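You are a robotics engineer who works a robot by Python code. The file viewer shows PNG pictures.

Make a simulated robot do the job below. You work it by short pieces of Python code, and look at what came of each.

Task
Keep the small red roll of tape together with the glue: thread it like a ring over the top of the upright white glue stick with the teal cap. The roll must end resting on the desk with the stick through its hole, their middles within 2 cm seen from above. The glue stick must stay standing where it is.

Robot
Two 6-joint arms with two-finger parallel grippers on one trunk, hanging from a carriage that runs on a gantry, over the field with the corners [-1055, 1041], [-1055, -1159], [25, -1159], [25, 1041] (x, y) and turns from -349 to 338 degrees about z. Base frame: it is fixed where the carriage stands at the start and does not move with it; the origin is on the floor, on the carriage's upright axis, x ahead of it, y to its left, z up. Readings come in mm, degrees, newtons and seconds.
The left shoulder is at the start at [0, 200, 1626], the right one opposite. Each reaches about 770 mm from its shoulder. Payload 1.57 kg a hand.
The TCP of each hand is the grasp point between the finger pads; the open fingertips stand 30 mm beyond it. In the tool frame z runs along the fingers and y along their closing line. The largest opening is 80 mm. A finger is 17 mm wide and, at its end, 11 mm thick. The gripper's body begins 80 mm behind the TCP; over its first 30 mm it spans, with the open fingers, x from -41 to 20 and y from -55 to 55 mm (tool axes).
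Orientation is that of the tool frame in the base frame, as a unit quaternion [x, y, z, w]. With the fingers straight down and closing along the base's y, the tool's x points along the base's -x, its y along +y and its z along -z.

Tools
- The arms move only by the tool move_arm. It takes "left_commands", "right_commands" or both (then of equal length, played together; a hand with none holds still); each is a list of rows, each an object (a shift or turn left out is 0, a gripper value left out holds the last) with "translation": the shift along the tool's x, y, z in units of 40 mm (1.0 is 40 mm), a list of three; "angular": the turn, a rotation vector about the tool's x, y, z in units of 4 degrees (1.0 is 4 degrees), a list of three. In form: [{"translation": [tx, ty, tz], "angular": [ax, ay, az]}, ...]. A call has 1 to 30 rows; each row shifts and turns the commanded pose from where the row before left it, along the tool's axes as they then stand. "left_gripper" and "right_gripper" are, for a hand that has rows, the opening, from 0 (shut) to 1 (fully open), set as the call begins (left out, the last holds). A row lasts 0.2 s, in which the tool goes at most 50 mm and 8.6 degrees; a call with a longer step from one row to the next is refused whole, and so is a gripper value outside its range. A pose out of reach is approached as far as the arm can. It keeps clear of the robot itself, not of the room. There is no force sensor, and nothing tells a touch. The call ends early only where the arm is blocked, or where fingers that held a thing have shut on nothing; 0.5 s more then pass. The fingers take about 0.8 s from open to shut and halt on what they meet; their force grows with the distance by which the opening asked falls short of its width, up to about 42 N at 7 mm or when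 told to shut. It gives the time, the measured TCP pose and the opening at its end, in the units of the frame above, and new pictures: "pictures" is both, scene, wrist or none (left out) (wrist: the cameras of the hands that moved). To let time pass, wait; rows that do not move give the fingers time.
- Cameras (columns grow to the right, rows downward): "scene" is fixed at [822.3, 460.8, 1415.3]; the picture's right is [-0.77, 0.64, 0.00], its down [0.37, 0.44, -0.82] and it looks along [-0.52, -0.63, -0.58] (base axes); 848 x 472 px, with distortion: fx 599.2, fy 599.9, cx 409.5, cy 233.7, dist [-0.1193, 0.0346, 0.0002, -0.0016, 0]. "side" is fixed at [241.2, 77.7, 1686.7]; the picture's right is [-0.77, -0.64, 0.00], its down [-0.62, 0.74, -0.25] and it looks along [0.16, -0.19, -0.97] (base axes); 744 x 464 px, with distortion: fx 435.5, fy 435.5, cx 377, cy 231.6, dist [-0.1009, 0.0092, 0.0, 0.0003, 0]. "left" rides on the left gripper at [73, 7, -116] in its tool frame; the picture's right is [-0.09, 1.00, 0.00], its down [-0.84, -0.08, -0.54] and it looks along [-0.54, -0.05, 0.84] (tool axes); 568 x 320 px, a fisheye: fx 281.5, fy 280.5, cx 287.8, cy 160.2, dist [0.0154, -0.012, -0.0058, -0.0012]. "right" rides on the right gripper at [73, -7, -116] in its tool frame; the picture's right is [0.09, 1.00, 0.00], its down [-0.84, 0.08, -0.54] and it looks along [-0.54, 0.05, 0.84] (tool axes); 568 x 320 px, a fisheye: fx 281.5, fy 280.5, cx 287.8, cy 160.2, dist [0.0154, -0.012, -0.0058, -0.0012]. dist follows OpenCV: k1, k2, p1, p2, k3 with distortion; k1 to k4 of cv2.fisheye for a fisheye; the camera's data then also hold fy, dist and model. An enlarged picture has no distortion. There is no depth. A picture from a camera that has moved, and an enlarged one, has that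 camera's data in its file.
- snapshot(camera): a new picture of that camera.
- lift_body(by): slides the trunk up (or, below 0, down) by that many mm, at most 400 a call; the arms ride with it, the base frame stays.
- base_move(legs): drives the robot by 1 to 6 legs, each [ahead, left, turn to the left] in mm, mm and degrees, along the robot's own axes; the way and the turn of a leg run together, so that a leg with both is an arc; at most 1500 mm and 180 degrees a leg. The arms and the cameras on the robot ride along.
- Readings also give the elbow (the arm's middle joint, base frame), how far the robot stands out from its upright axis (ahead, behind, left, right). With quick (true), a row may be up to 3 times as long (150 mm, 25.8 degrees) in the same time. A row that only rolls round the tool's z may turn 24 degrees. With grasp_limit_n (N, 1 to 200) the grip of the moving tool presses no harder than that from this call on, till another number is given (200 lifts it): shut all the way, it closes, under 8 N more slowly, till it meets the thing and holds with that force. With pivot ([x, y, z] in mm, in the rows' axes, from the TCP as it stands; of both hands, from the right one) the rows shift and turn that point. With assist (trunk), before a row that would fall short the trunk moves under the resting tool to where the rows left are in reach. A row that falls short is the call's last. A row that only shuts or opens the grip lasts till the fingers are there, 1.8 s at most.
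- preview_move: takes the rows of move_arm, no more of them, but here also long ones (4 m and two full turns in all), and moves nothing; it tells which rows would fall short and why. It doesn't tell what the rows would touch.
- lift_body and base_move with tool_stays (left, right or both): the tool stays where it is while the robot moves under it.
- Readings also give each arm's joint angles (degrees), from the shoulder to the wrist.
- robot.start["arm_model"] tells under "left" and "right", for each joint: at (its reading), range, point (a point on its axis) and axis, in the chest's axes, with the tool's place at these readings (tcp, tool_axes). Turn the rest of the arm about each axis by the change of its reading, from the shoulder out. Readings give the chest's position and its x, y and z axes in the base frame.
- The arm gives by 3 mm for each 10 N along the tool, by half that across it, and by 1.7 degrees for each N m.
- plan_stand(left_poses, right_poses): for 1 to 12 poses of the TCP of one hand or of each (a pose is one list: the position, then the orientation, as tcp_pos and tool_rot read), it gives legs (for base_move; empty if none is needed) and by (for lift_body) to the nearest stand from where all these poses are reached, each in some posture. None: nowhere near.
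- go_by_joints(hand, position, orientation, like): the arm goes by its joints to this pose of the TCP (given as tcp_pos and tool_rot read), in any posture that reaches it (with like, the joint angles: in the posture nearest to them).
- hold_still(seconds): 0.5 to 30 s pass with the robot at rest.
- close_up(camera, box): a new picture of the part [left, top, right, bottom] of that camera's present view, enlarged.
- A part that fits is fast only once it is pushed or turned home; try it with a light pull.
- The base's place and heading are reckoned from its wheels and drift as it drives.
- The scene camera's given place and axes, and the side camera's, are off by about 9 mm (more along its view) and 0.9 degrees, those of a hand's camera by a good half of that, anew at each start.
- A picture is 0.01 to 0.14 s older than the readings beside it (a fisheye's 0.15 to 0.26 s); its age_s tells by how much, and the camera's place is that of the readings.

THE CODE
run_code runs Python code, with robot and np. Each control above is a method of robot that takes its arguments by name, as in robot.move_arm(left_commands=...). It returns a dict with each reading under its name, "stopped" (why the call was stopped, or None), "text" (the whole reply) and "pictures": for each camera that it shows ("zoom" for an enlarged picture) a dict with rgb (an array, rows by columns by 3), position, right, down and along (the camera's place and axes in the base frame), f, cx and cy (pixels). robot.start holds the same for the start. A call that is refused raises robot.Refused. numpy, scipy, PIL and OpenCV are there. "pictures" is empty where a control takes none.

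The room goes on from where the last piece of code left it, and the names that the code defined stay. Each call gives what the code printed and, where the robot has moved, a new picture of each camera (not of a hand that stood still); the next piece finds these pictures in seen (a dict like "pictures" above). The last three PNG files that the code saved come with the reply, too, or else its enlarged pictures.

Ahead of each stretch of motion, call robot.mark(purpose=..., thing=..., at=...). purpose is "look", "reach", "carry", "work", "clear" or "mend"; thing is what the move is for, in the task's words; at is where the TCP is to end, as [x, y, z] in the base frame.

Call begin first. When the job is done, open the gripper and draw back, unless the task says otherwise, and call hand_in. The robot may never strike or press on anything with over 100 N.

Request:
begin()

```text
The code runs in /workdir/runs/start0.
t: 0.0
left_tcp_pos: [228.7, 200.4, 1001.9]
left_tool_rot: [0.001, 0.969, 0.0, 0.248]
left_finger_gap: 80.2
left_joint angles: [0.0, -20.9, 0.0, 85.5, 0.0, -36.0, 0.0]
left_elbow: [-78.5, 197.5, 1330.8]
right_tcp_pos: [355.0, -289.9, 1002.3]
right_tool_rot: [0.0, 1.0, 0.0, -0.001]
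right_finger_gap: 80.1
right_joint angles: [14.2, 33.1, 0.0, 21.9, 0.0, -55.0, -14.2]
right_elbow: [186.0, -246.7, 1390.6]
trunk travel left (down, up): [-625.0, 11.0]
robot x, y, heading: [3.2, -1.3, -0.2]
stands out: [401.0, 136.0, 263.0, 344.0]
chest position: [-0.8, 0.1, 1624.9]
chest axes: [[1.0, 0.0, 0.0], [0.0, 1.0, 0.0], [0.0, 0.0, 1.0]]
at 0 s; pictures: scene, right, left, side
```

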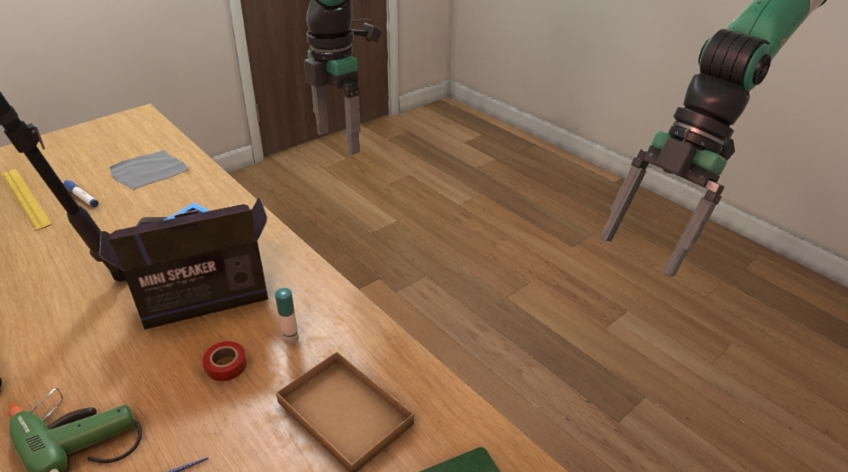

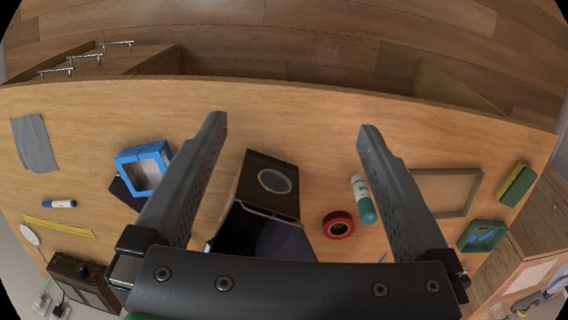

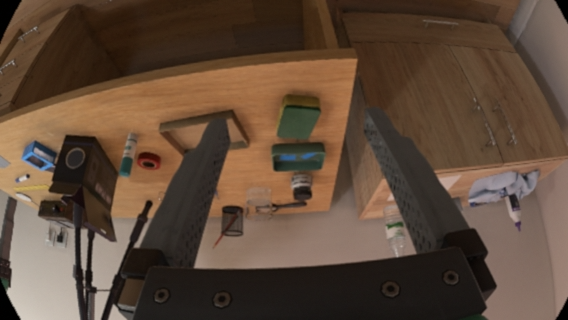

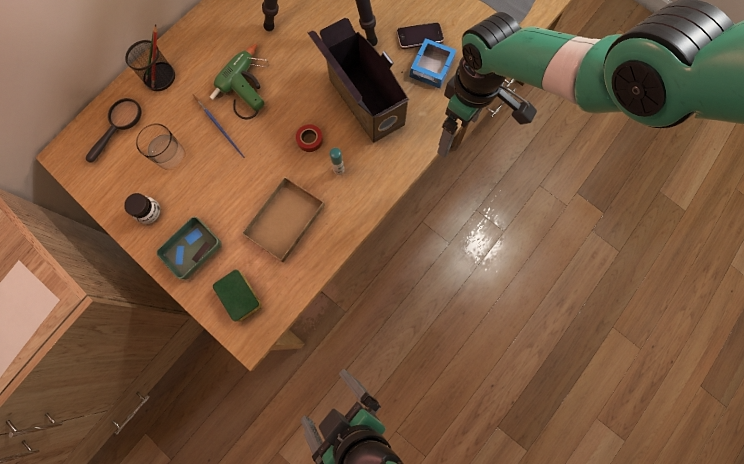

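```python
print({k:(v if k not in('pictures',) else list(v.keys())) for k,v in robot.start.items() if k!='text'})
for c,p in robot.start['pictures'].items():
    print(c,{k:(v if k!='rgb' else v.shape) for k,v in p.items()})
z1=robot.close_up(camera='scene',box=[185,275,325,395])
z2=robot.close_up(camera='side',box=[280,110,370,190])
z3=robot.close_up(camera='right',box=[305,165,395,250])
for z in (z1,z2,z3):
    print(z['text']); print({k:(v if k!='rgb' else v.shape) for k,v in z['pictures']['zoom'].items()})
```

```text
{'stopped': None, 't': 0.0, 'left_tcp_pos': [228.7, 200.4, 1001.9], 'left_tool_rot': [0.001, 0.969, 0.0, 0.248], 'left_finger_gap': 80.2, 'left_joint angles': [0.0, -20.9, 0.0, 85.5, 0.0, -36.0, 0.0], 'left_elbow': [-78.5, 197.5, 1330.8], 'right_tcp_pos': [355.0, -289.9, 1002.3], 'right_tool_rot': [0.0, 1.0, 0.0, -0.001], 'right_finger_gap': 80.1, 'right_joint angles': [14.2, 33.1, 0.0, 21.9, 0.0, -55.0, -14.2], 'right_elbow': [186.0, -246.7, 1390.6], 'trunk travel left (down, up)': [-625.0, 11.0], 'robot x, y, heading': [3.2, -1.3, -0.2], 'stands out': [401.0, 136.0, 263.0, 344.0], 'chest position': [-0.8, 0.1, 1624.9], 'chest axes': [[1.0, 0.0, 0.0], [0.0, 1.0, 0.0], [0.0, 0.0, 1.0]], 'pictures': ['scene', 'right', 'left', 'side'], 'arm_model': {'left': {'at': [0.0, -20.89, 0.0, 85.51, 0.0, -35.98, -0.01], 'range': [[-107.0, 107.0], [-66.0, 124.0], [0.0, 0.0], [2.0, 147.0], [-164.0, 164.0], [-55.0, 115.0], [-172.0, 172.0]], 'point': [[0.0, 199.6, 95.2], [0.0, 199.6, 0.0], [-32.4, 199.6, -84.9], [-76.8, 199.6, -294.9], [-23.1, 199.6, -357.3], [121.3, 199.6, -425.8], [154.9, 199.6, -487.3]], 'axis': [[0.0, 0.0, 1.0], [0.0001, -1.0, 0.0], [0.0, 0.0, 0.0], [0.0001, -1.0, 0.0], [-0.9035, 0.0, 0.4286], [0.0001, -1.0, 0.0], [-0.4793, 0.0, 0.8776]], 'slides':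 [False, False, False, False, False, False, False], 'tcp': [229.2, 199.6, -623.3], 'tool_axes': [[-0.8776, 0.0001, -0.4793], [0.0001, 1.0, 0.0001], [0.4793, 0.0, -0.8776]]}, 'right': {'at': [14.18, 33.05, 0.0, 21.95, 0.0, -55.0, -14.18], 'range': [[-107.0, 107.0], [-66.0, 124.0], [0.0, 0.0], [2.0, 147.0], [-164.0, 164.0], [-55.0, 115.0], [-172.0, 172.0]], 'point': [[0.0, -199.6, 95.2], [0.0, -199.6, 0.0], [48.1, -211.7, -76.1], [187.3, -246.9, -235.6], [228.5, -257.3, -306.2], [355.5, -289.4, -397.8], [355.5, -289.4, -467.8]], 'axis': [[0.0, 0.0, -1.0], [-0.245, -0.9695, 0.0], [0.0, 0.0, 0.0], [-0.245, -0.9695, 0.0], [0.7942, -0.2007, -0.5736], [-0.245, -0.9695, 0.0], [0.0, 0.0, -1.0]], 'slides': [False, False, False, False, False, False, False], 'tcp': [355.5, -289.4, -622.8], 'tool_axes': [[-1.0, 0.0001, 0.0], [0.0001, 1.0, 0.0], [0.0, 0.0, -1.0]]}}}
scene {'position': array([ 822.3,  460.8, 1415.3]), 'right': array([-0.7669,  0.6417,  0.    ]), 'down': array([ 0.37  ,  0.4422, -0.817 ]), 'along': array([-0.5243, -0.6266, -0.5766]), 'f': 599.2, 'cx': 409.5, 'cy': 233.7, 'fy': 599.9, 'dist': array([-0.1193,  0.0346,  0.0002, -0.0016,  0.    ]), 'model': 'radial', 'age_s': 0.024, 'rgb': (472, 848, 3)}
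right {'position': array([ 282.5, -296.4, 1117.3]), 'right': array([-0.0907,  0.9959, -0.0012]), 'down': array([0.8366, 0.0769, 0.5424]), 'along': array([ 0.5402,  0.0481, -0.8402]), 'f': 281.5, 'cx': 287.8, 'cy': 160.2, 'fy': 280.5, 'dist': array([ 0.0154, -0.012 , -0.0058, -0.0012]), 'model': 'fisheye', 'age_s': 0.242, 'rgb': (320, 568, 3)}
left {'position': array([ 109. ,  206.1, 1070.5]), 'right': array([0.0807, 0.9957, 0.0441]), 'down': array([ 0.4746, -0.0774,  0.8768]), 'along': array([ 0.8765, -0.0499, -0.4788]), 'f': 281.5, 'cx': 287.8, 'cy': 160.2, 'fy': 280.5, 'dist': array([ 0.0154, -0.012 , -0.0058, -0.0012]), 'model': 'fisheye', 'age_s': 0.222, 'rgb': (320, 568, 3)}
side {'position': array([ 241.2,   77.7, 1686.7]), 'right': array([-0.7672, -0.6415,  0.    ]), 'down': array([-0.6215,  0.7433, -0.2475]), 'along': array([ 0.1588, -0.1899, -0.9689]), 'f': 435.5, 'cx': 377.0, 'cy': 231.6, 'fy': 435.5, 'dist': array([-0.1009,  0.0092,  0.    ,  0.0003,  0.    ]), 'model': 'radial', 'age_s': 0.033, 'rgb': (464, 744, 3)}
3.85 times; it has an f, cx and cy of its own
{'position': array([ 822.3,  460.8, 1415.3]), 'right': array([-0.7669,  0.6417,  0.    ]), 'down': array([ 0.37  ,  0.4422, -0.817 ]), 'along': array([-0.5243, -0.6266, -0.5766]), 'f': 2304.4, 'cx': 1028.4, 'cy': -159.0, 'age_s': 0.024, 'rgb': (475, 848, 3)}
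5.66 times; it has an f, cx and cy of its own
{'position': array([ 241.2,   77.7, 1686.7]), 'right': array([-0.7672, -0.6415,  0.    ]), 'down': array([-0.6215,  0.7433, -0.2475]), 'along': array([ 0.1588, -0.1899, -0.9689]), 'f': 2465.6, 'cx': 670.1, 'cy': 697.6, 'age_s': 0.033, 'rgb': (462, 744, 3)}
5.71 times; it has an f, cx and cy of its own
{'position': array([ 282.5, -296.4, 1117.3]), 'right': array([-0.0907,  0.9959, -0.0012]), 'down': array([0.8366, 0.0769, 0.5424]), 'along': array([ 0.5402,  0.0481, -0.8402]), 'f': 1608.6, 'cx': -98.3, 'cy': -10.2, 'age_s': 0.242, 'rgb': (568, 568, 3)}
at 0 s; pictures: 002_zoom.png, 003_zoom.png, 004_zoom.png
```

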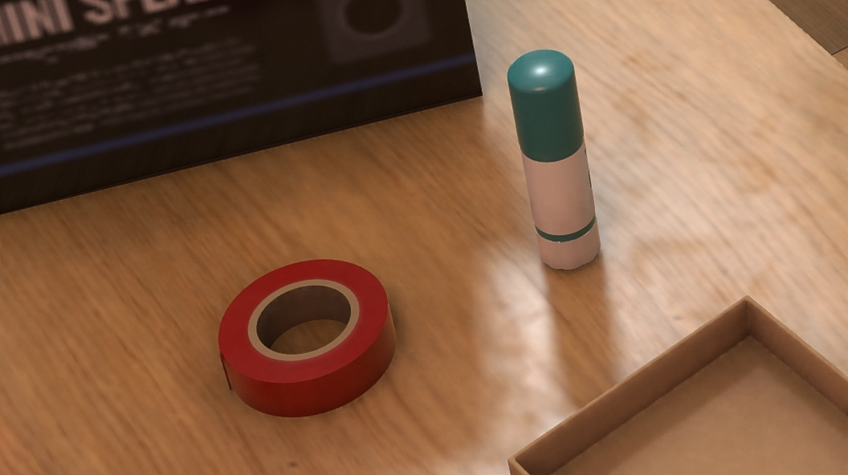

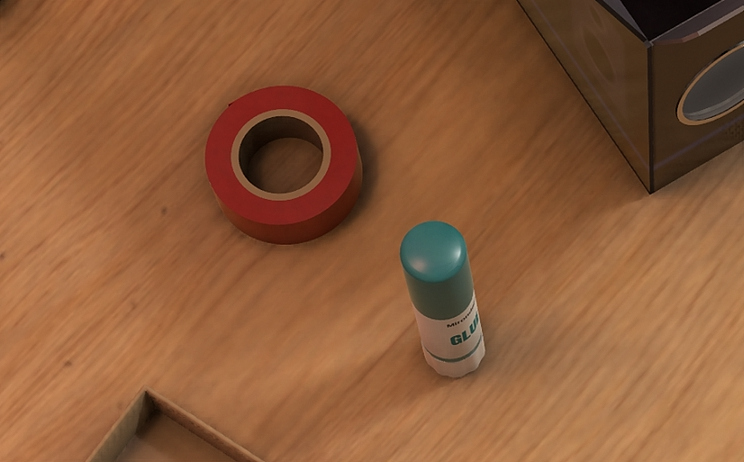

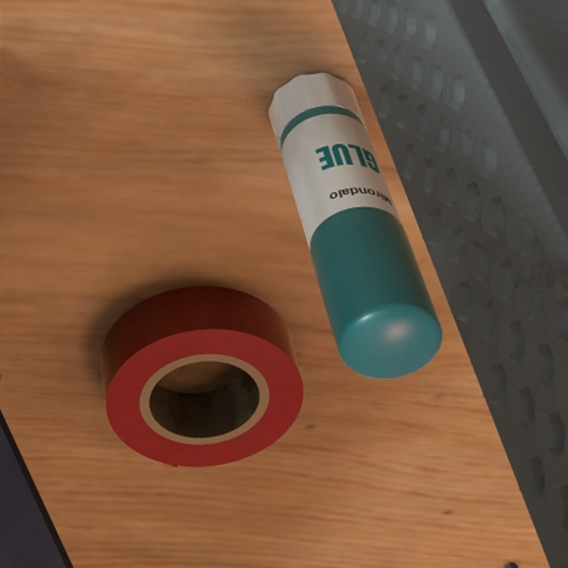

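```python
import cv2
from scipy.spatial.transform import Rotation as R
from PIL import Image
def ray(p,u,v):
    if 'dist' in p:
        K=np.array([[p['f'],0,p['cx']],[0,p['fy'],p['cy']],[0,0,1]])
        pt=np.array([[[u,v]]],float)
        if p['model']=='fisheye': x,y=cv2.fisheye.undistortPoints(pt,K,np.array(p['dist'],float))[0,0]
        else: x,y=cv2.undistortPoints(pt,K,np.array(p['dist'],float))[0,0]
    else: x,y=(u-p['cx'])/p['f'],(v-p['cy'])/p['f']
    d=x*p['right']+y*p['down']+p['along']
    return np.array(p['position'],float),d/np.linalg.norm(d)
def proj(p,X):
    X=np.atleast_2d(X).astype(float)-p['position']
    c=np.stack([X@p['right'],X@p['down'],X@p['along']],1)
    if 'dist' in p:
        K=np.array([[p['f'],0,p['cx']],[0,p['fy'],p['cy']],[0,0,1]])
        if p['model']=='fisheye': return cv2.fisheye.projectPoints(c[:,None,:],np.zeros(3),np.zeros(3),K,np.array(p['dist'],float))[0][:,0]
        return cv2.projectPoints(c,np.zeros(3),np.zeros(3),K,np.array(p['dist'],float))[0][:,0]
    return np.stack([p['f']*c[:,0]/c[:,2]+p['cx'],p['f']*c[:,1]/c[:,2]+p['cy']],1)
def tri(rays):
    A=np.zeros((3,3));b=np.zeros(3)
    for o,d in rays:
        M=np.eye(3)-np.outer(d,d);A+=M;b+=M@o
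    X=np.linalg.solve(A,b)
    return X,[round(float(np.linalg.norm(np.cross(X-o,d))),1) for o,d in rays]
def onz(p,u,v,z):
    o,d=ray(p,u,v);return o+d*(z-o[2])/d[2]
Z=[z['pictures']['zoom'] for z in (z1,z2,z3)]
pts={'tape top':[(303,320),(281,155),(204,399)],'glue top':[(541,68),(433,249),(391,342)],'glue bot':[(570,251),(455,353),(313,105)]}
for k,v in pts.items():
    rs=[ray(p,*q) for p,q in zip(Z,v)]
    print(k,tri(rs), tri(rs[:2])[0],tri(rs[1:])[0],tri(rs[::2])[0])
zl=robot.close_up(camera='left',box=[105,120,175,190])
print({k:(v if k!='rgb' else v.shape) for k,v in zl['pictures']['zoom'].items()})
zs=robot.close_up(camera='scene',box=[60,160,460,470])
zs2=robot.close_up(camera='side',box=[230,0,530,270])
```

```text
tape top (array([ 648.56422204, -171.60036186,  774.92760316]), [3.0, 7.5, 5.1]) [ 649.73076991 -168.51368932  782.35421844] [ 655.32627239 -171.86559355  767.40932966] [ 644.47850086 -171.99683978  772.95886935]
glue top (array([ 546.09775321, -158.57381727,  850.30694893]), [4.0, 7.7, 4.5]) [ 547.74907543 -155.00760896  857.31919442] [ 551.65417051 -158.99873375  844.34146699] [ 541.46761935 -159.34552422  848.50121612]
glue bot (array([ 546.02157912, -156.98647723,  756.90880133]), [3.2, 6.1, 3.4]) [ 547.46001369 -154.42457653  762.33492332] [ 549.72007463 -157.57112218  752.50015825] [ 542.78935335 -157.05764303  755.27110526]
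{'position': array([ 109. ,  206.1, 1070.5]), 'right': array([0.0807, 0.9957, 0.0441]), 'down': array([ 0.4746, -0.0774,  0.8768]), 'along': array([ 0.8765, -0.0499, -0.4788]), 'f': 1676.6, 'cx': 1276.8, 'cy': 320.6, 'age_s': 0.222, 'rgb': (568, 568, 3)}
at 0 s; pictures: 005_zoom.png, 006_zoom.png, 007_zoom.png
```

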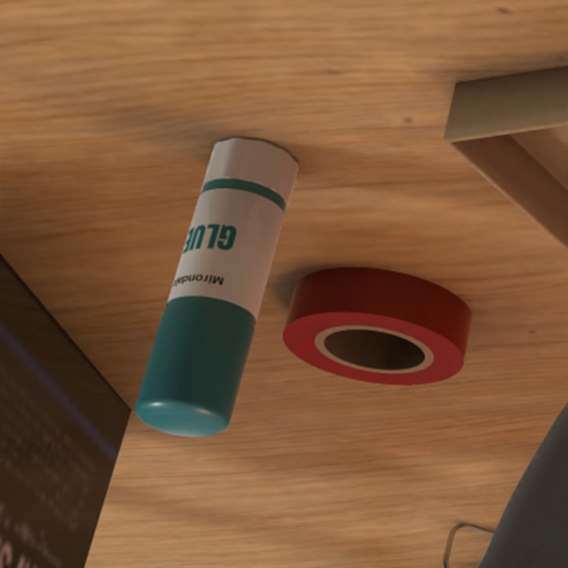

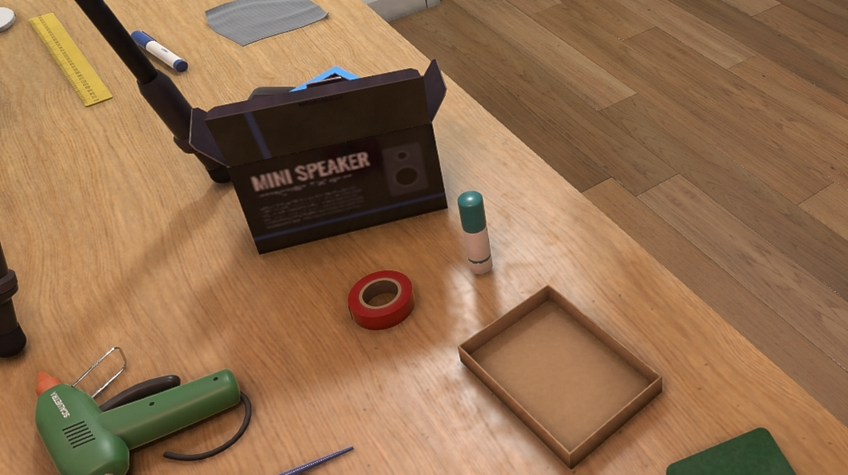

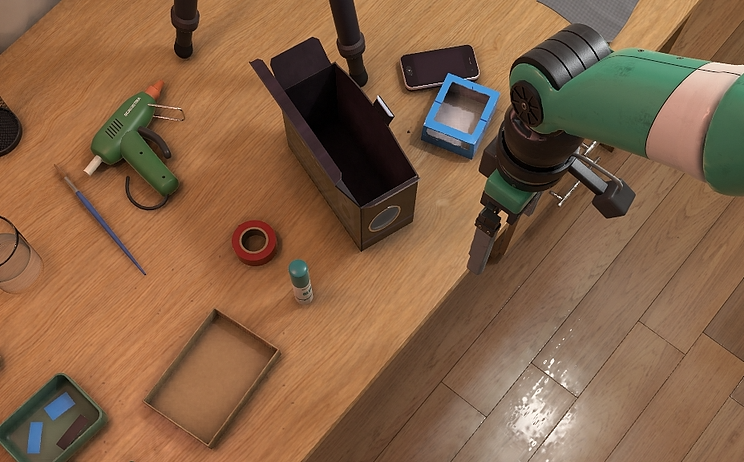

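```python
za=robot.close_up(camera='left',box=[20,110,230,320])
zb=robot.close_up(camera='right',box=[190,130,330,270])
zc=robot.close_up(camera='right',box=[395,140,545,270])
```

```text
at 0 s; pictures: 008_zoom.png, 009_zoom.png, 010_zoom.png
```

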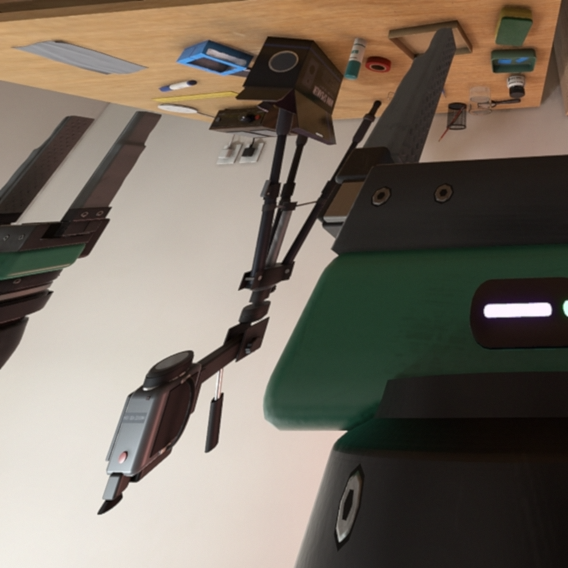

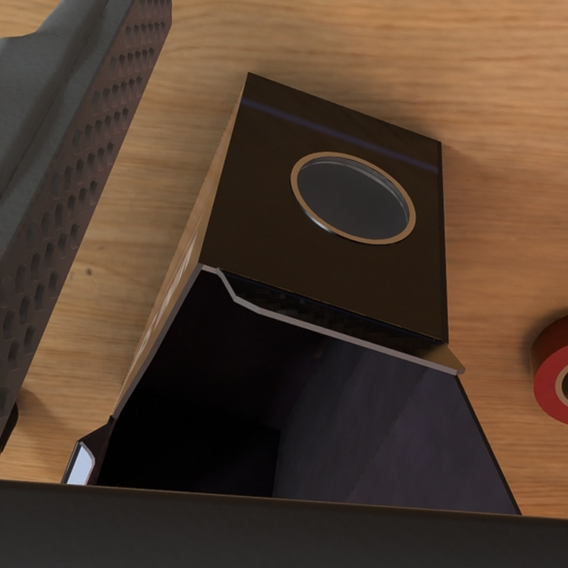

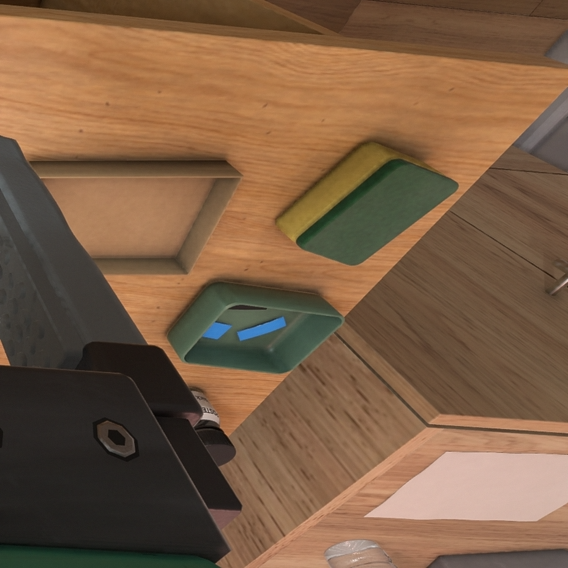

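```python
S=zs['pictures']['zoom'];D=zs2['pictures']['zoom'];A=za['pictures']['zoom'];B=zb['pictures']['zoom'];C=zc['pictures']['zoom'];L=zl['pictures']['zoom']
def T(*a): 
    X,e=tri([ray(p,u,v) for p,u,v in a]); return np.round(X,1),e
print('tape top',T((Z[0],303,320),(Z[1],281,155),(Z[2],204,399),(L,374,349)), T((Z[2],204,399),(L,374,349)))
print('glue top',T((Z[0],541,68),(Z[1],433,249),(Z[2],391,342),(L,182,420)), T((Z[2],391,342),(L,182,420)))
print('box near bottom',T((S,447,208),(D,361,250),(B,441,142)))
print('box far bottom',onz(S,259,253,755))
print('box other near bottom',T((D,413,221),(B,248,72)))
print('flap far corner',T((S,205,110),(D,250,63)))
print('flap near corner',T((S,424,76),(D,336,185),(B,462,374)))
print('tripod foot1',T((S,222,180),(D,360,82)),'foot2',T((S,10,350),(D,184,54),(A,377,103)))
print('foot3',onz(A,302,137,755))
print('leg1 up',T((S,165,95),(D,350,45)))
for nm,uv in dict(hub=(268,275),head=(250,335),cam1=(168,368),cam2=(125,460),cam3=(103,512),handle=(212,450)).items():
    o,d=ray(A,*uv);print(nm,[np.round(o+d*(x-o[0])/d[0]) for x in (600,700,800,900)])
print('tray',T((S,549,286),(D,280,350)),T((S,459,348),(D,216,308)),T((S,662,378),(D,211,448),(C,241,176)))
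zd=robot.close_up(camera='left',box=[40,170,170,320])
ze=robot.close_up(camera='scene',box=[0,60,300,340])
zf=robot.close_up(camera='side',box=[290,0,420,150])
```

```text
tape top (array([ 649.4, -172. ,  767.6]), [6.7, 10.0, 2.5, 9.6]) (array([ 650.4, -169.2,  760.9]), [3.9, 3.9])
glue top (array([ 546.9, -158.2,  844.4]), [6.9, 9.4, 1.5, 8.2]) (array([ 548.6, -155.6,  838. ]), [2.4, 2.4])
box near bottom (array([ 528.9, -259.3,  760.3]), [3.1, 8.4, 5.5])
box far bottom [ 713.26300167 -327.51956179  755.        ]
box other near bottom (array([ 505.7, -342.7,  754.9]), [6.6, 6.6])
flap far corner (array([ 722.2, -284.6,  969.5]), [1.7, 1.7])
flap near corner (array([ 531.7, -255.1,  920.4]), [16.7, 30.6, 30.0])
tripod foot1 (array([ 707.7, -465.3,  767.8]), [4.2, 4.2]) foot2 (array([ 944.9, -342.9,  754.6]), [6.6, 10.1, 8.3])
foot3 [ 1354.61222961 -1006.18647518   755.        ]
leg1 up (array([ 716.7, -449.4,  885.7]), [18.7, 18.7])
hub [array([ 600., -244., 1177.]), array([ 700., -335., 1199.]), array([ 800., -427., 1221.]), array([ 900., -518., 1242.])]
head [array([ 600., -240., 1249.]), array([ 700., -331., 1285.]), array([ 800., -422., 1322.]), array([ 900., -513., 1358.])]
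cam1 [array([ 600., -355., 1282.]), array([ 700., -470., 1325.]), array([ 800., -584., 1369.]), array([ 900., -698., 1412.])]
cam2 [array([ 600., -361., 1365.]), array([ 700., -476., 1425.]), array([ 800., -592., 1485.]), array([ 900., -707., 1545.])]
cam3 [array([ 600., -360., 1404.]), array([ 700., -475., 1472.]), array([ 800., -591., 1540.]), array([ 900., -706., 1608.])]
handle [array([ 600., -240., 1357.]), array([ 700., -331., 1415.]), array([ 800., -422., 1473.]), array([ 900., -513., 1532.])]
tray (array([517.3, -72.9, 780.2]), [4.3, 4.3]) (array([623.2, -62.4, 779.5]), [4.1, 4.1]) (array([500.4,  80.4, 773.9]), [3.3, 2.2, 1.4])
at 0 s; pictures: 011_zoom.png, 012_zoom.png, 013_zoom.png
```

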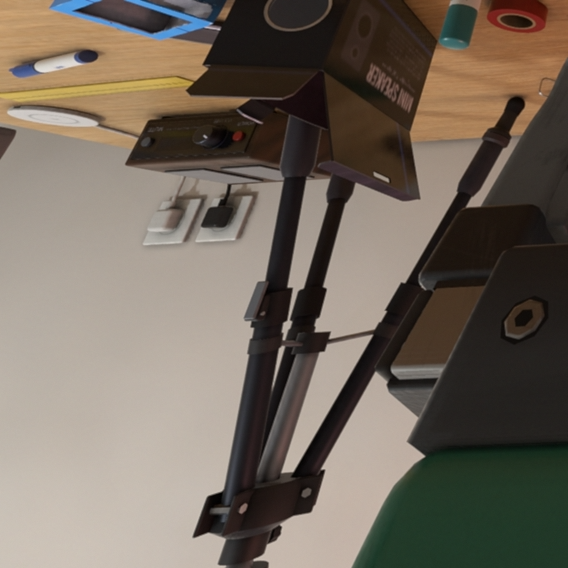

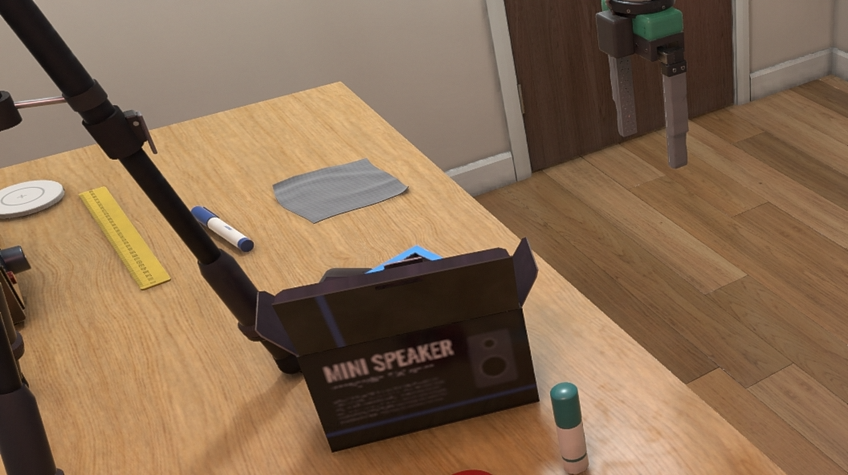

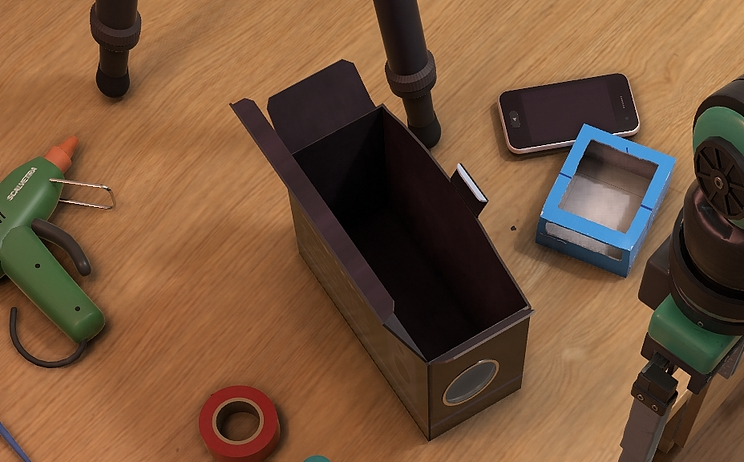

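```python
E=ze['pictures']['zoom'];F=zf['pictures']['zoom'];G=zd['pictures']['zoom']
print('flap far',T((E,270,305),(F,230,104),(G,419,199)))
print('flap near',T((E,513,257),(F,383,323),(G,333,172)))
print('box top near',T((E,521,307),(F,428,363),(G,324,72),(B,447,342)))
print('box top near2',T((F,530,310),(B,200,264),(G,205,64)))
def Rdown(yaw,tilt=0):
    # yaw about base z, tilt: fingers lean forward
    return R.from_euler('z',yaw,degrees=True)*R.from_euler('y',180-tilt,degrees=True)
for yaw in (0,-20,20,45):
  for tilt in (0,15,30):
    q=list(Rdown(yaw,tilt).as_quat())
    poses=[[648,-171,787]+q,[648,-171,900]+q,[546,-158,900]+q,[546,-158,787]+q]
    r=robot.plan_stand(right_poses=poses); l=robot.plan_stand(left_poses=poses)
    print(yaw,tilt,'R',r['text'].replace('\n',' '),'| L',l['text'].replace('\n',' '))
```

```text
flap far (array([ 730.5, -295.5,  947.1]), [7.7, 8.5, 8.9])
flap near (array([ 543.3, -229.7,  955.1]), [5.6, 6.9, 4.2])
box top near (array([ 530.1, -261.3,  871. ]), [7.1, 10.0, 7.8, 3.7])
box top near2 (array([ 509.3, -346.1,  861.3]), [5.9, 5.5, 4.6])
0 0 R legs: None by: None | L legs: None by: None
0 15 R legs: None by: None | L legs: None by: None
0 30 R legs: [[22.2, -300.0, 0.0], [0.0, 0.0, 60.0]] by: -400.0 | L legs: [[22.3, 75.0, 0.0], [0.0, 0.0, -90.0]] by: -400.0
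-20 0 R legs: None by: None | L legs: None by: None
-20 15 R legs: None by: None | L legs: None by: None
-20 30 R legs: [[0.0, -150.0, 0.0], [0.0, 0.0, 60.0]] by: -400.0 | L legs: None by: None
20 0 R legs: None by: None | L legs: None by: None
20 15 R legs: None by: None | L legs: None by: None
20 30 R legs: None by: None | L legs: [[22.2, -225.0, 0.0], [0.0, 0.0, -60.0]] by: -400.0
45 0 R legs: None by: None | L legs: None by: None
45 15 R legs: None by: None | L legs: None by: None
45 30 R legs: None by: None | L legs: [[22.2, -375.0, 0.0], [0.0, 0.0, -60.0]] by: -400.0
at 0 s; pictures: scene, side
```

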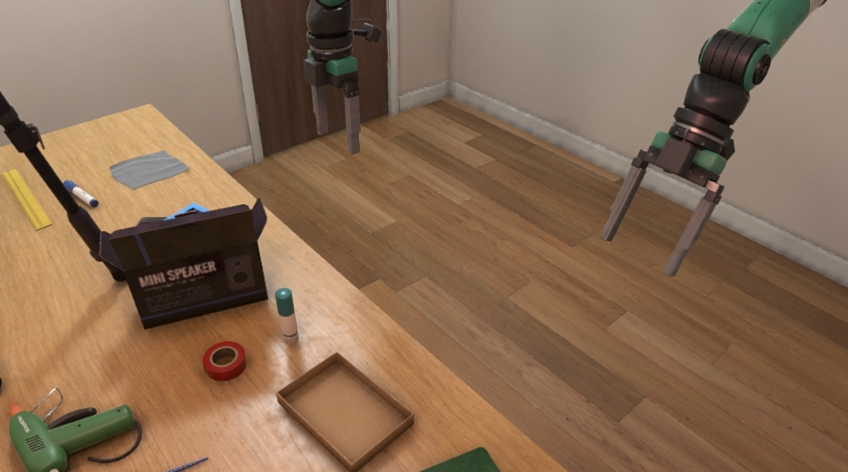

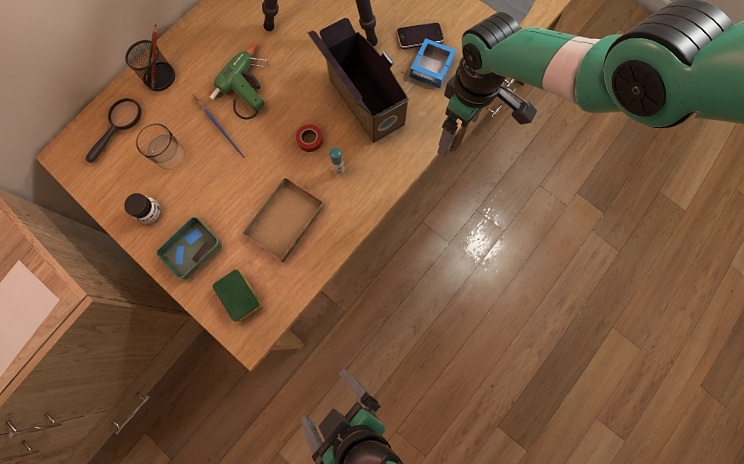

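```python
g1=robot.close_up(camera='scene',box=[270,0,420,165])
g2=robot.close_up(camera='side',box=[420,40,560,170])
g3=robot.close_up(camera='scene',box=[580,60,800,290])
```

```text
at 0 s; pictures: 039_zoom.png, 040_zoom.png, 041_zoom.png
```

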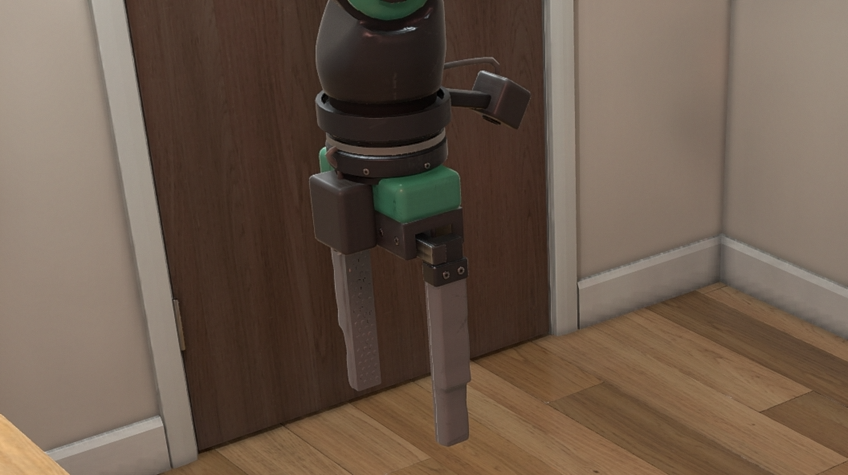

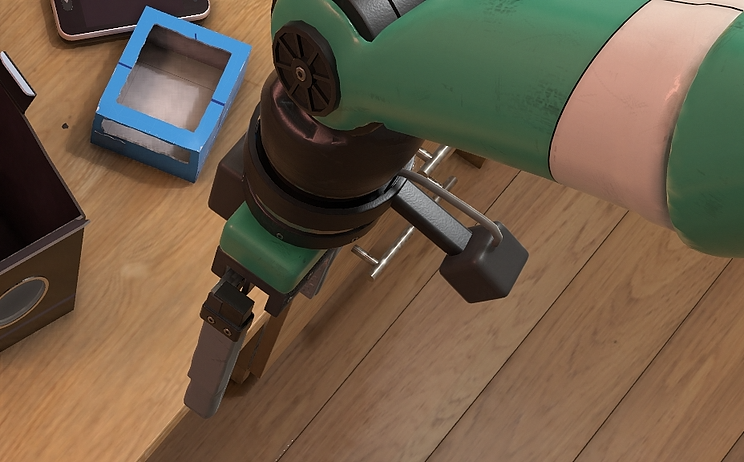

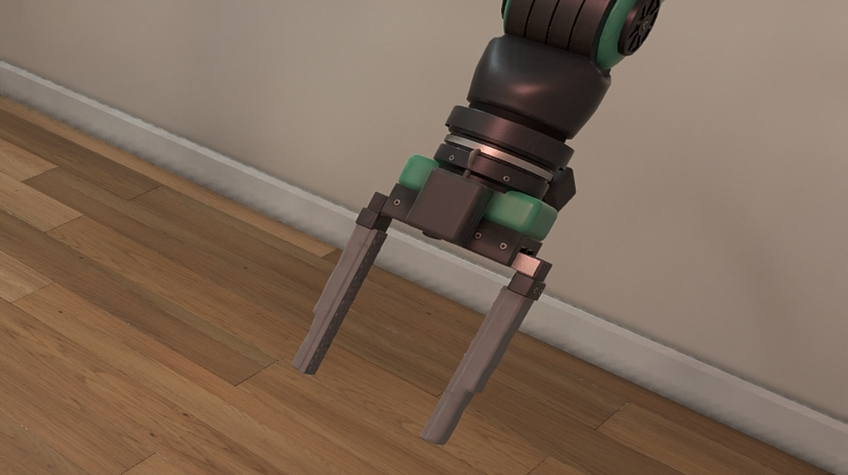

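```python
st=robot.start
def tool2base(pos,quat,P): return np.array(pos)+R.from_quat(quat).apply(np.atleast_2d(P))
def boxedges(x,y,z):
    import itertools
    V=list(itertools.product(x,y,z));return [(a,b) for i,a in enumerate(V) for b in V[i+1:] if sum(p!=q for p,q in zip(a,b))==1]
def overlay(p,pos,quat,name):
    im=p['rgb'].copy()
    for col,bx in (((255,255,0),((-8.5,8.5),(40,51),(-80,30))),((255,255,0),((-8.5,8.5),(-51,-40),(-80,30))),((0,255,255),((-41,20),(-55,55),(-110,-80)))):
        for a,b in boxedges(*bx):
            uv=proj(p,tool2base(pos,quat,[a,b]));cv2.line(im,tuple(int(round(c)) for c in uv[0]),tuple(int(round(c)) for c in uv[1]),col,1)
    uv=proj(p,tool2base(pos,quat,[73,-7,-116]))[0];cv2.circle(im,(int(uv[0]),int(uv[1])),4,(255,0,0),1)
    Image.fromarray(im).save(name)
overlay(g1['pictures']['zoom'],st['right_tcp_pos'],st['right_tool_rot'],'o1.png')
overlay(g2['pictures']['zoom'],st['right_tcp_pos'],st['right_tool_rot'],'o2.png')
overlay(g3['pictures']['zoom'],st['left_tcp_pos'],st['left_tool_rot'],'o3.png')
```

```text
at 0 s; pictures: o1.png, o2.png, o3.png
```

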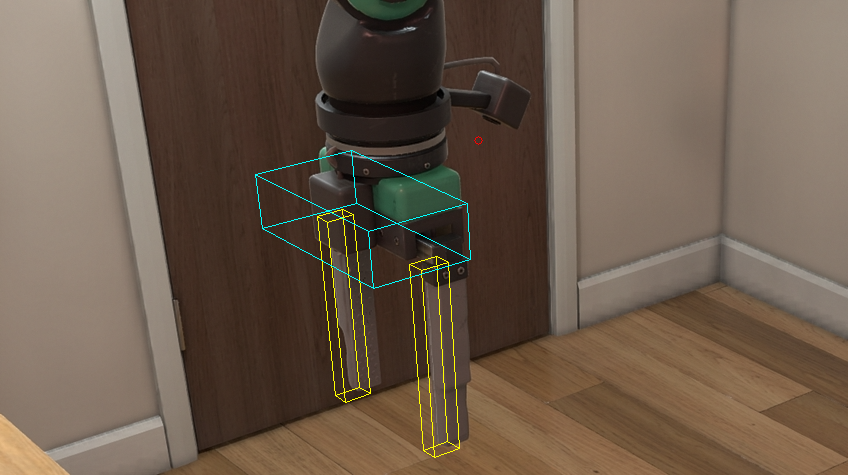

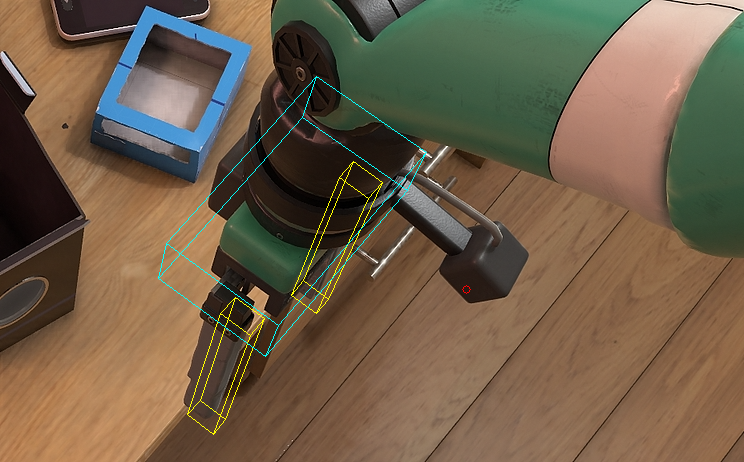

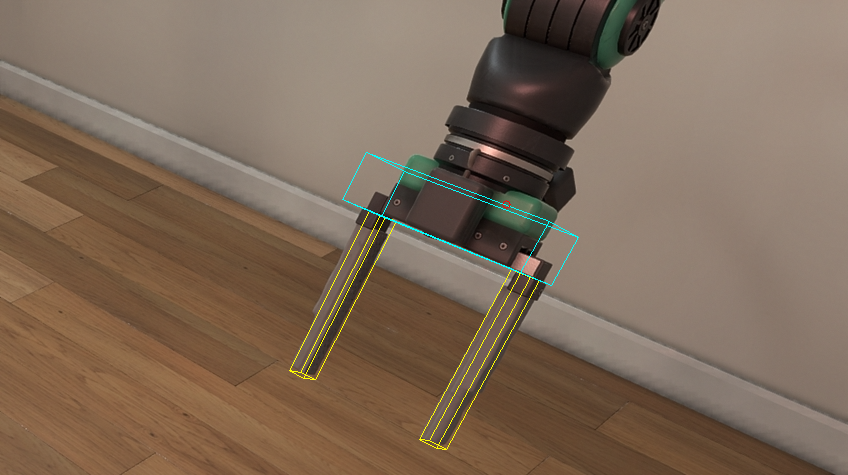

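```python
from scipy.optimize import least_squares
AM=st['arm_model']
def fk(arm,q):
    m=AM[arm];Rr=np.eye(3);t=np.zeros(3);pts=[]
    for i in range(7):
        p=np.array(m['point'][i]);pts.append(Rr@p+t)
        if i==2: continue
        Ri=R.from_rotvec(np.array(m['axis'][i])/np.linalg.norm(m['axis'][i])*np.radians(q[i]-m['at'][i])).as_matrix()
        t=t+Rr@(p-Ri@p);Rr=Rr@Ri
    return Rr@np.array(m['tcp'])+t, Rr@np.array(m['tool_axes']).T,pts
def ik(arm,pos,rot,stand,q0=None):
    # stand: x,y,heading,chest z ; no limits
    Rc=R.from_euler('z',stand[2],degrees=True)
    p=Rc.inv().apply(np.array(pos)-[stand[0],stand[1],stand[3]]);M=(Rc.inv()*rot).as_matrix()
    q0=np.array([0,10,0,60,0,-40,0.] if q0 is None else q0,float);idx=[0,1,3,4,5,6]
    def f(x):
        q=np.zeros(7);q[idx]=x;a,b,_=fk(arm,q)
        return np.r_[a-p,200*R.from_matrix(b@M.T).as_rotvec()]
    s=least_squares(f,q0[idx],method='lm',max_nfev=200);q=np.zeros(7);q[idx]=s.x
    return q,np.linalg.norm(s.fun)
def boxd(P,x,y,z):
    lo=np.array([x[0],y[0],z[0]]);hi=np.array([x[1],y[1],z[1]])
    return np.linalg.norm(np.maximum(np.maximum(lo-P,P-hi),0),axis=1)
def clear(pos,rot,P,gap=80,cy=7):
    Q=rot.inv().apply(P-np.array(pos));g=gap/2
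    d=dict(f=np.minimum(boxd(Q,(-10,10),(g,g+15),(-80,30)),boxd(Q,(-10,10),(-g-15,-g),(-80,30))).min(),
      body=np.minimum(boxd(Q,(-20,20),(-55,55),(-125,-80)),boxd(Q,(-43,0),(-22,22),(-125,-80))).min(),
      cam=boxd(Q,(30,100),(cy-17,cy+17),(-160,-107)).min(),
      wrist=np.hypot(np.maximum(np.hypot(Q[:,0],Q[:,1])-42,0),np.maximum(np.maximum(-260-Q[:,2],Q[:,2]+120),0)).min())
    return {k:round(float(v)) for k,v in d.items()}
DZ=750.;tape=np.array([649,-171.]);glue=np.array([547,-157.])
th=np.linspace(0,2*np.pi,24)
def stickpts(): return np.array([[glue[0]+12.5*np.cos(a),glue[1]+12.5*np.sin(a),DZ+z] for a in th for z in np.linspace(0,96,13)])
def quad(a,b,c,d,n=15):
    a,b,c,d=map(np.array,(a,b,c,d));return np.array([(a*(1-s)+b*s)*(1-t)+(c*(1-s)+d*s)*t for s in np.linspace(0,1,n) for t in np.linspace(0,1,n)])
BOX=np.vstack([quad([529,-259,750],[715,-325,750],[530,-261,868],[715,-325,868]),quad([530,-261,868],[715,-325,868],[543,-228,955],[730,-292,950]),quad([529,-259,750],[505,-345,750],[522,-255,920],[500,-340,920])])
def tcp_for(c,yaw,t,zc=3,s=-2):
    rot=Rdown(yaw,t);f=np.array([np.cos(np.radians(yaw)),np.sin(np.radians(yaw)),0])
    tip=np.array([c[0],c[1],DZ+zc+8.5*np.sin(np.radians(t))])-s*f
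    return tip-rot.apply([0,0,30]),rot
for t in (20,25,30,35,40):
    for yaw in (-20,-30,-40,-50,-60):
        p,rot=tcp_for(tape,yaw,t);p2,_=tcp_for(glue,yaw,t)
        print(t,yaw,'stick',clear(p,rot,stickpts()),'box',min(clear(p,rot,BOX).values()),min(min(clear(p2+[0,0,h],rot,BOX).values()) for h in (0,30,60,90,120)))
```

```text
20 -20 stick {'f': 47, 'body': 34, 'cam': 14, 'wrist': 37} box 48 35
20 -30 stick {'f': 39, 'body': 29, 'cam': 25, 'wrist': 39} box 55 42
20 -40 stick {'f': 31, 'body': 21, 'cam': 39, 'wrist': 43} box 63 49
20 -50 stick {'f': 24, 'body': 15, 'cam': 53, 'wrist': 48} box 70 55
20 -60 stick {'f': 21, 'body': 17, 'cam': 66, 'wrist': 54} box 74 58
25 -20 stick {'f': 39, 'body': 24, 'cam': 9, 'wrist': 29} box 48 37
25 -30 stick {'f': 30, 'body': 19, 'cam': 22, 'wrist': 32} box 58 43
25 -40 stick {'f': 22, 'body': 12, 'cam': 37, 'wrist': 36} box 68 49
25 -50 stick {'f': 16, 'body': 7, 'cam': 52, 'wrist': 43} box 70 56
25 -60 stick {'f': 16, 'body': 14, 'cam': 65, 'wrist': 51} box 74 65
30 -20 stick {'f': 31, 'body': 14, 'cam': 5, 'wrist': 21} box 52 38
30 -30 stick {'f': 21, 'body': 9, 'cam': 19, 'wrist': 24} box 62 43
30 -40 stick {'f': 13, 'body': 2, 'cam': 36, 'wrist': 30} box 68 49
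30 -50 stick {'f': 8, 'body': 3, 'cam': 51, 'wrist': 38} box 71 56
30 -60 stick {'f': 14, 'body': 14, 'cam': 66, 'wrist': 48} box 74 65
35 -20 stick {'f': 24, 'body': 3, 'cam': 3, 'wrist': 13} box 54 39
35 -30 stick {'f': 14, 'body': 0, 'cam': 18, 'wrist': 18} box 67 43
35 -40 stick {'f': 7, 'body': 0, 'cam': 35, 'wrist': 25} box 68 49
35 -50 stick {'f': 5, 'body': 2, 'cam': 52, 'wrist': 35} box 71 56
35 -60 stick {'f': 14, 'body': 14, 'cam': 69, 'wrist': 47} box 75 65
40 -20 stick {'f': 18, 'body': 0, 'cam': 3, 'wrist': 9} box 57 39
40 -30 stick {'f': 7, 'body': 0, 'cam': 20, 'wrist': 13} box 67 43
40 -40 stick {'f': 0, 'body': 0, 'cam': 37, 'wrist': 21} box 68 49
40 -50 stick {'f': 2, 'body': 2, 'cam': 55, 'wrist': 33} box 71 57
40 -60 stick {'f': 14, 'body': 14, 'cam': 72, 'wrist': 47} box 75 66
at 0 s; pictures: none, as the robot has not moved
```

```python
def zrange(arm,c,yaw,t,sx,sy,hd):
    p,rot=tcp_for(c,yaw,t);ok=[];q=None
    for cz in range(1250,1520,10):
        qq,e=ik(arm,p,rot,(sx,sy,hd,cz),[-hd-15 if arm=='left' else hd+15,10,0,60,0,-45,0])
        if e<0.5 and qq[5]>-54 and qq[3]>25 and abs(qq[0])<104: ok.append((cz,qq))
    return (ok[0][0],ok[-1][0],np.round(ok[len(ok)//2][1]).tolist()) if ok else None
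for t,yaw in ((22,-30),(25,-30)):
  for hd in (-60,-75,-90):
    for sy in (-200,-100,0):
        print(t,hd,sy,zrange('left',tape,yaw,t,25,sy,hd),zrange('left',glue,yaw,t,25,sy,hd))
```

```text
22 -60 -200 (1360, 1380, [56.0, 27.0, 0.0, 40.0, 13.0, -48.0, -33.0]) (1400, 1460, [58.0, 9.0, 0.0, 52.0, 15.0, -42.0, -37.0])
22 -60 -100 (1340, 1360, [41.0, 30.0, 0.0, 40.0, 6.0, -48.0, -14.0]) (1380, 1440, [38.0, 11.0, 0.0, 56.0, 4.0, -44.0, -10.0])
22 -60 0 (1310, 1310, [29.0, 40.0, 0.0, 31.0, -1.0, -49.0, 1.0]) (1370, 1410, [22.0, 21.0, 0.0, 45.0, -4.0, -44.0, 11.0])
22 -75 -200 (1380, 1400, [79.0, 25.0, 0.0, 39.0, 17.0, -46.0, -44.0]) (1410, 1470, [84.0, 6.0, 0.0, 52.0, 20.0, -43.0, -52.0])
22 -75 -100 (1360, 1390, [63.0, 25.0, 0.0, 41.0, 9.0, -45.0, -23.0]) (1390, 1460, [61.0, 6.0, 0.0, 56.0, 9.0, -41.0, -22.0])
22 -75 0 (1340, 1360, [48.0, 31.0, 0.0, 39.0, 2.0, -47.0, -4.0]) (1380, 1440, [42.0, 12.0, 0.0, 53.0, -2.0, -43.0, 4.0])
22 -90 -200 (1380, 1400, [102.0, 25.0, 0.0, 38.0, 20.0, -48.0, -54.0]) None
22 -90 -100 (1370, 1400, [86.0, 22.0, 0.0, 43.0, 13.0, -46.0, -34.0]) (1400, 1470, [88.0, 4.0, 0.0, 55.0, 15.0, -41.0, -38.0])
22 -90 0 (1360, 1390, [70.0, 27.0, 0.0, 36.0, 6.0, -42.0, -14.0]) (1390, 1460, [65.0, 8.0, 0.0, 53.0, 3.0, -39.0, -8.0])
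25 -60 -200 (1350, 1390, [57.0, 24.0, 0.0, 43.0, 15.0, -46.0, -36.0]) (1390, 1460, [59.0, 7.0, 0.0, 53.0, 19.0, -40.0, -42.0])
25 -60 -100 (1340, 1370, [42.0, 29.0, 0.0, 38.0, 7.0, -43.0, -16.0]) (1370, 1450, [38.0, 8.0, 0.0, 57.0, 5.0, -41.0, -11.0])
25 -60 0 (1300, 1320, [29.0, 35.0, 0.0, 39.0, -1.0, -50.0, 2.0]) (1360, 1410, [22.0, 18.0, 0.0, 48.0, -5.0, -42.0, 12.0])
25 -75 -200 (1370, 1400, [80.0, 22.0, 0.0, 42.0, 20.0, -45.0, -47.0]) (1400, 1470, [86.0, 5.0, 0.0, 53.0, 25.0, -41.0, -57.0])
25 -75 -100 (1350, 1400, [63.0, 22.0, 0.0, 45.0, 11.0, -43.0, -25.0]) (1380, 1460, [62.0, 2.0, 0.0, 62.0, 11.0, -41.0, -23.0])
25 -75 0 (1330, 1370, [48.0, 27.0, 0.0, 44.0, 2.0, -46.0, -5.0]) (1370, 1440, [42.0, 10.0, 0.0, 55.0, -2.0, -40.0, 5.0])
25 -90 -200 (1380, 1400, [104.0, 23.0, 0.0, 40.0, 24.0, -47.0, -58.0]) None
25 -90 -100 (1370, 1410, [87.0, 20.0, 0.0, 46.0, 16.0, -44.0, -36.0]) (1390, 1470, [89.0, 1.0, 0.0, 61.0, 18.0, -41.0, -40.0])
25 -90 0 (1350, 1390, [70.0, 22.0, 0.0, 47.0, 6.0, -45.0, -14.0]) (1370, 1460, [66.0, 4.0, 0.0, 60.0, 4.0, -39.0, -8.0])
at 0 s; pictures: none, as the robot has not moved
```

```python
f1=robot.close_up(camera='left',box=[175,105,245,175])
f2=robot.close_up(camera='left',box=[350,92,420,162])
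f3=robot.close_up(camera='left',box=[110,70,490,320])
for f in (f1,f2,f3): print({k:v for k,v in f['pictures']['zoom'].items() if k in('f','cx','cy','position')})
overlay(f3['pictures']['zoom'],st['left_tcp_pos'],st['left_tool_rot'],'o3.png')
Image.fromarray(f1['pictures']['zoom']['rgb']).save('o1.png');Image.fromarray(f2['pictures']['zoom']['rgb']).save('o2.png')
```

```text
{'position': array([ 109. ,  206.1, 1070.5]), 'f': 2065.5, 'cx': 884.7, 'cy': 443.2}
{'position': array([ 109. ,  206.1, 1070.5]), 'f': 1941.5, 'cx': -436.3, 'cy': 536.8}
{'position': array([ 109. ,  206.1, 1070.5]), 'f': 304.6, 'cx': 256.6, 'cy': 222.5}
at 0 s; pictures: o3.png, o1.png, o2.png
```

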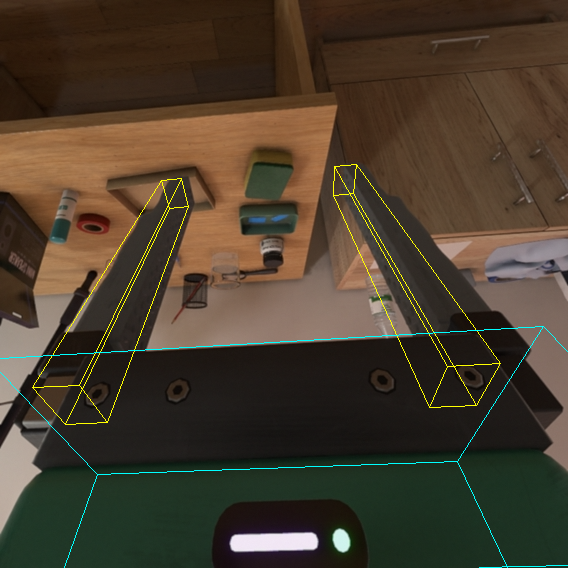

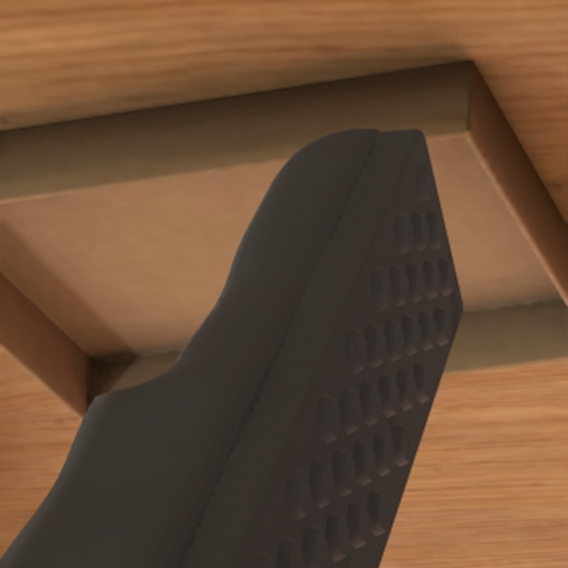

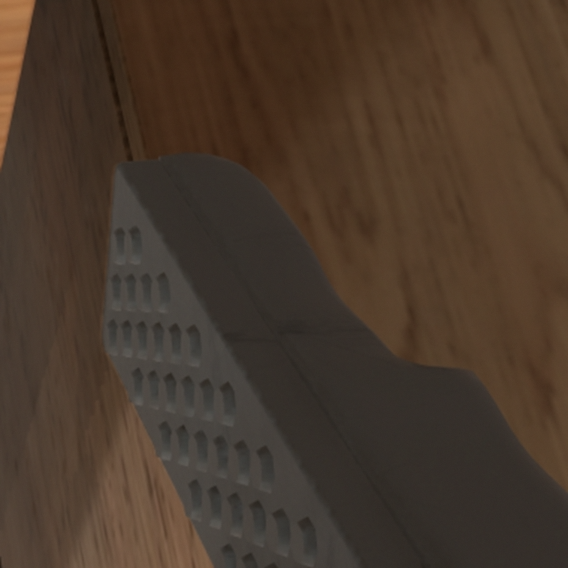

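```python
def leg_for(dx,dy,turn):
    a=np.radians(turn);M=np.array([[np.sin(a),np.cos(a)-1],[1-np.cos(a),np.sin(a)]])/a
    v=np.linalg.solve(M,[dx,dy]);return [float(v[0]),float(v[1]),turn]
TILT=24;YAW=-29
pg,rg=tcp_for(tape,YAW,TILT)
print(pg,clear(pg,rg,stickpts()),zrange('left',tape,YAW,TILT,18,-50,-85),zrange('left',glue,YAW,TILT,18,-50,-85))
robot.mark(purpose='reach',thing='small red roll of tape',at=[float(x) for x in pg])
r1=robot.base_move(legs=[leg_for(18,-50,-85)])
print(r1['text'])
```

```text
[ 640.0770429  -166.05392412  783.8636252 ] {'f': 32, 'body': 22, 'cam': 21, 'wrist': 33} (1350, 1390, [70.0, 22.0, 0.0, 47.0, 8.0, -47.0, -19.0]) (1380, 1460, [68.0, 4.0, 0.0, 61.0, 7.0, -41.0, -16.0])
t: 4.2
left_tcp_pos: [231.3, -265.0, 1001.8]
left_tool_rot: [0.662, 0.707, -0.17, 0.18]
left_finger_gap: 80.2
left_joint angles: [0.0, -20.9, 0.0, 85.5, 0.0, -36.0, 0.0]
left_elbow: [210.5, 40.9, 1334.1]
right_tcp_pos: [-249.1, -422.2, 1001.2]
right_tool_rot: [0.684, 0.73, 0.0, -0.001]
right_finger_gap: 80.1
right_joint angles: [14.2, 33.0, 0.0, 21.9, 0.0, -55.0, -14.2]
right_elbow: [-216.5, -251.2, 1390.1]
trunk travel left (down, up): [-625.0, 11.0]
robot x, y, heading: [16.0, -45.7, -86.3]
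stands out: [401.0, 136.0, 263.0, 344.0]
chest position: [16.9, -49.0, 1626.4]
chest axes: [[0.0668, -0.9978, 0.0], [0.9978, 0.0668, 0.0], [0.0, 0.0, 1.0]]
at 4 s; pictures: scene, right, left, side
```

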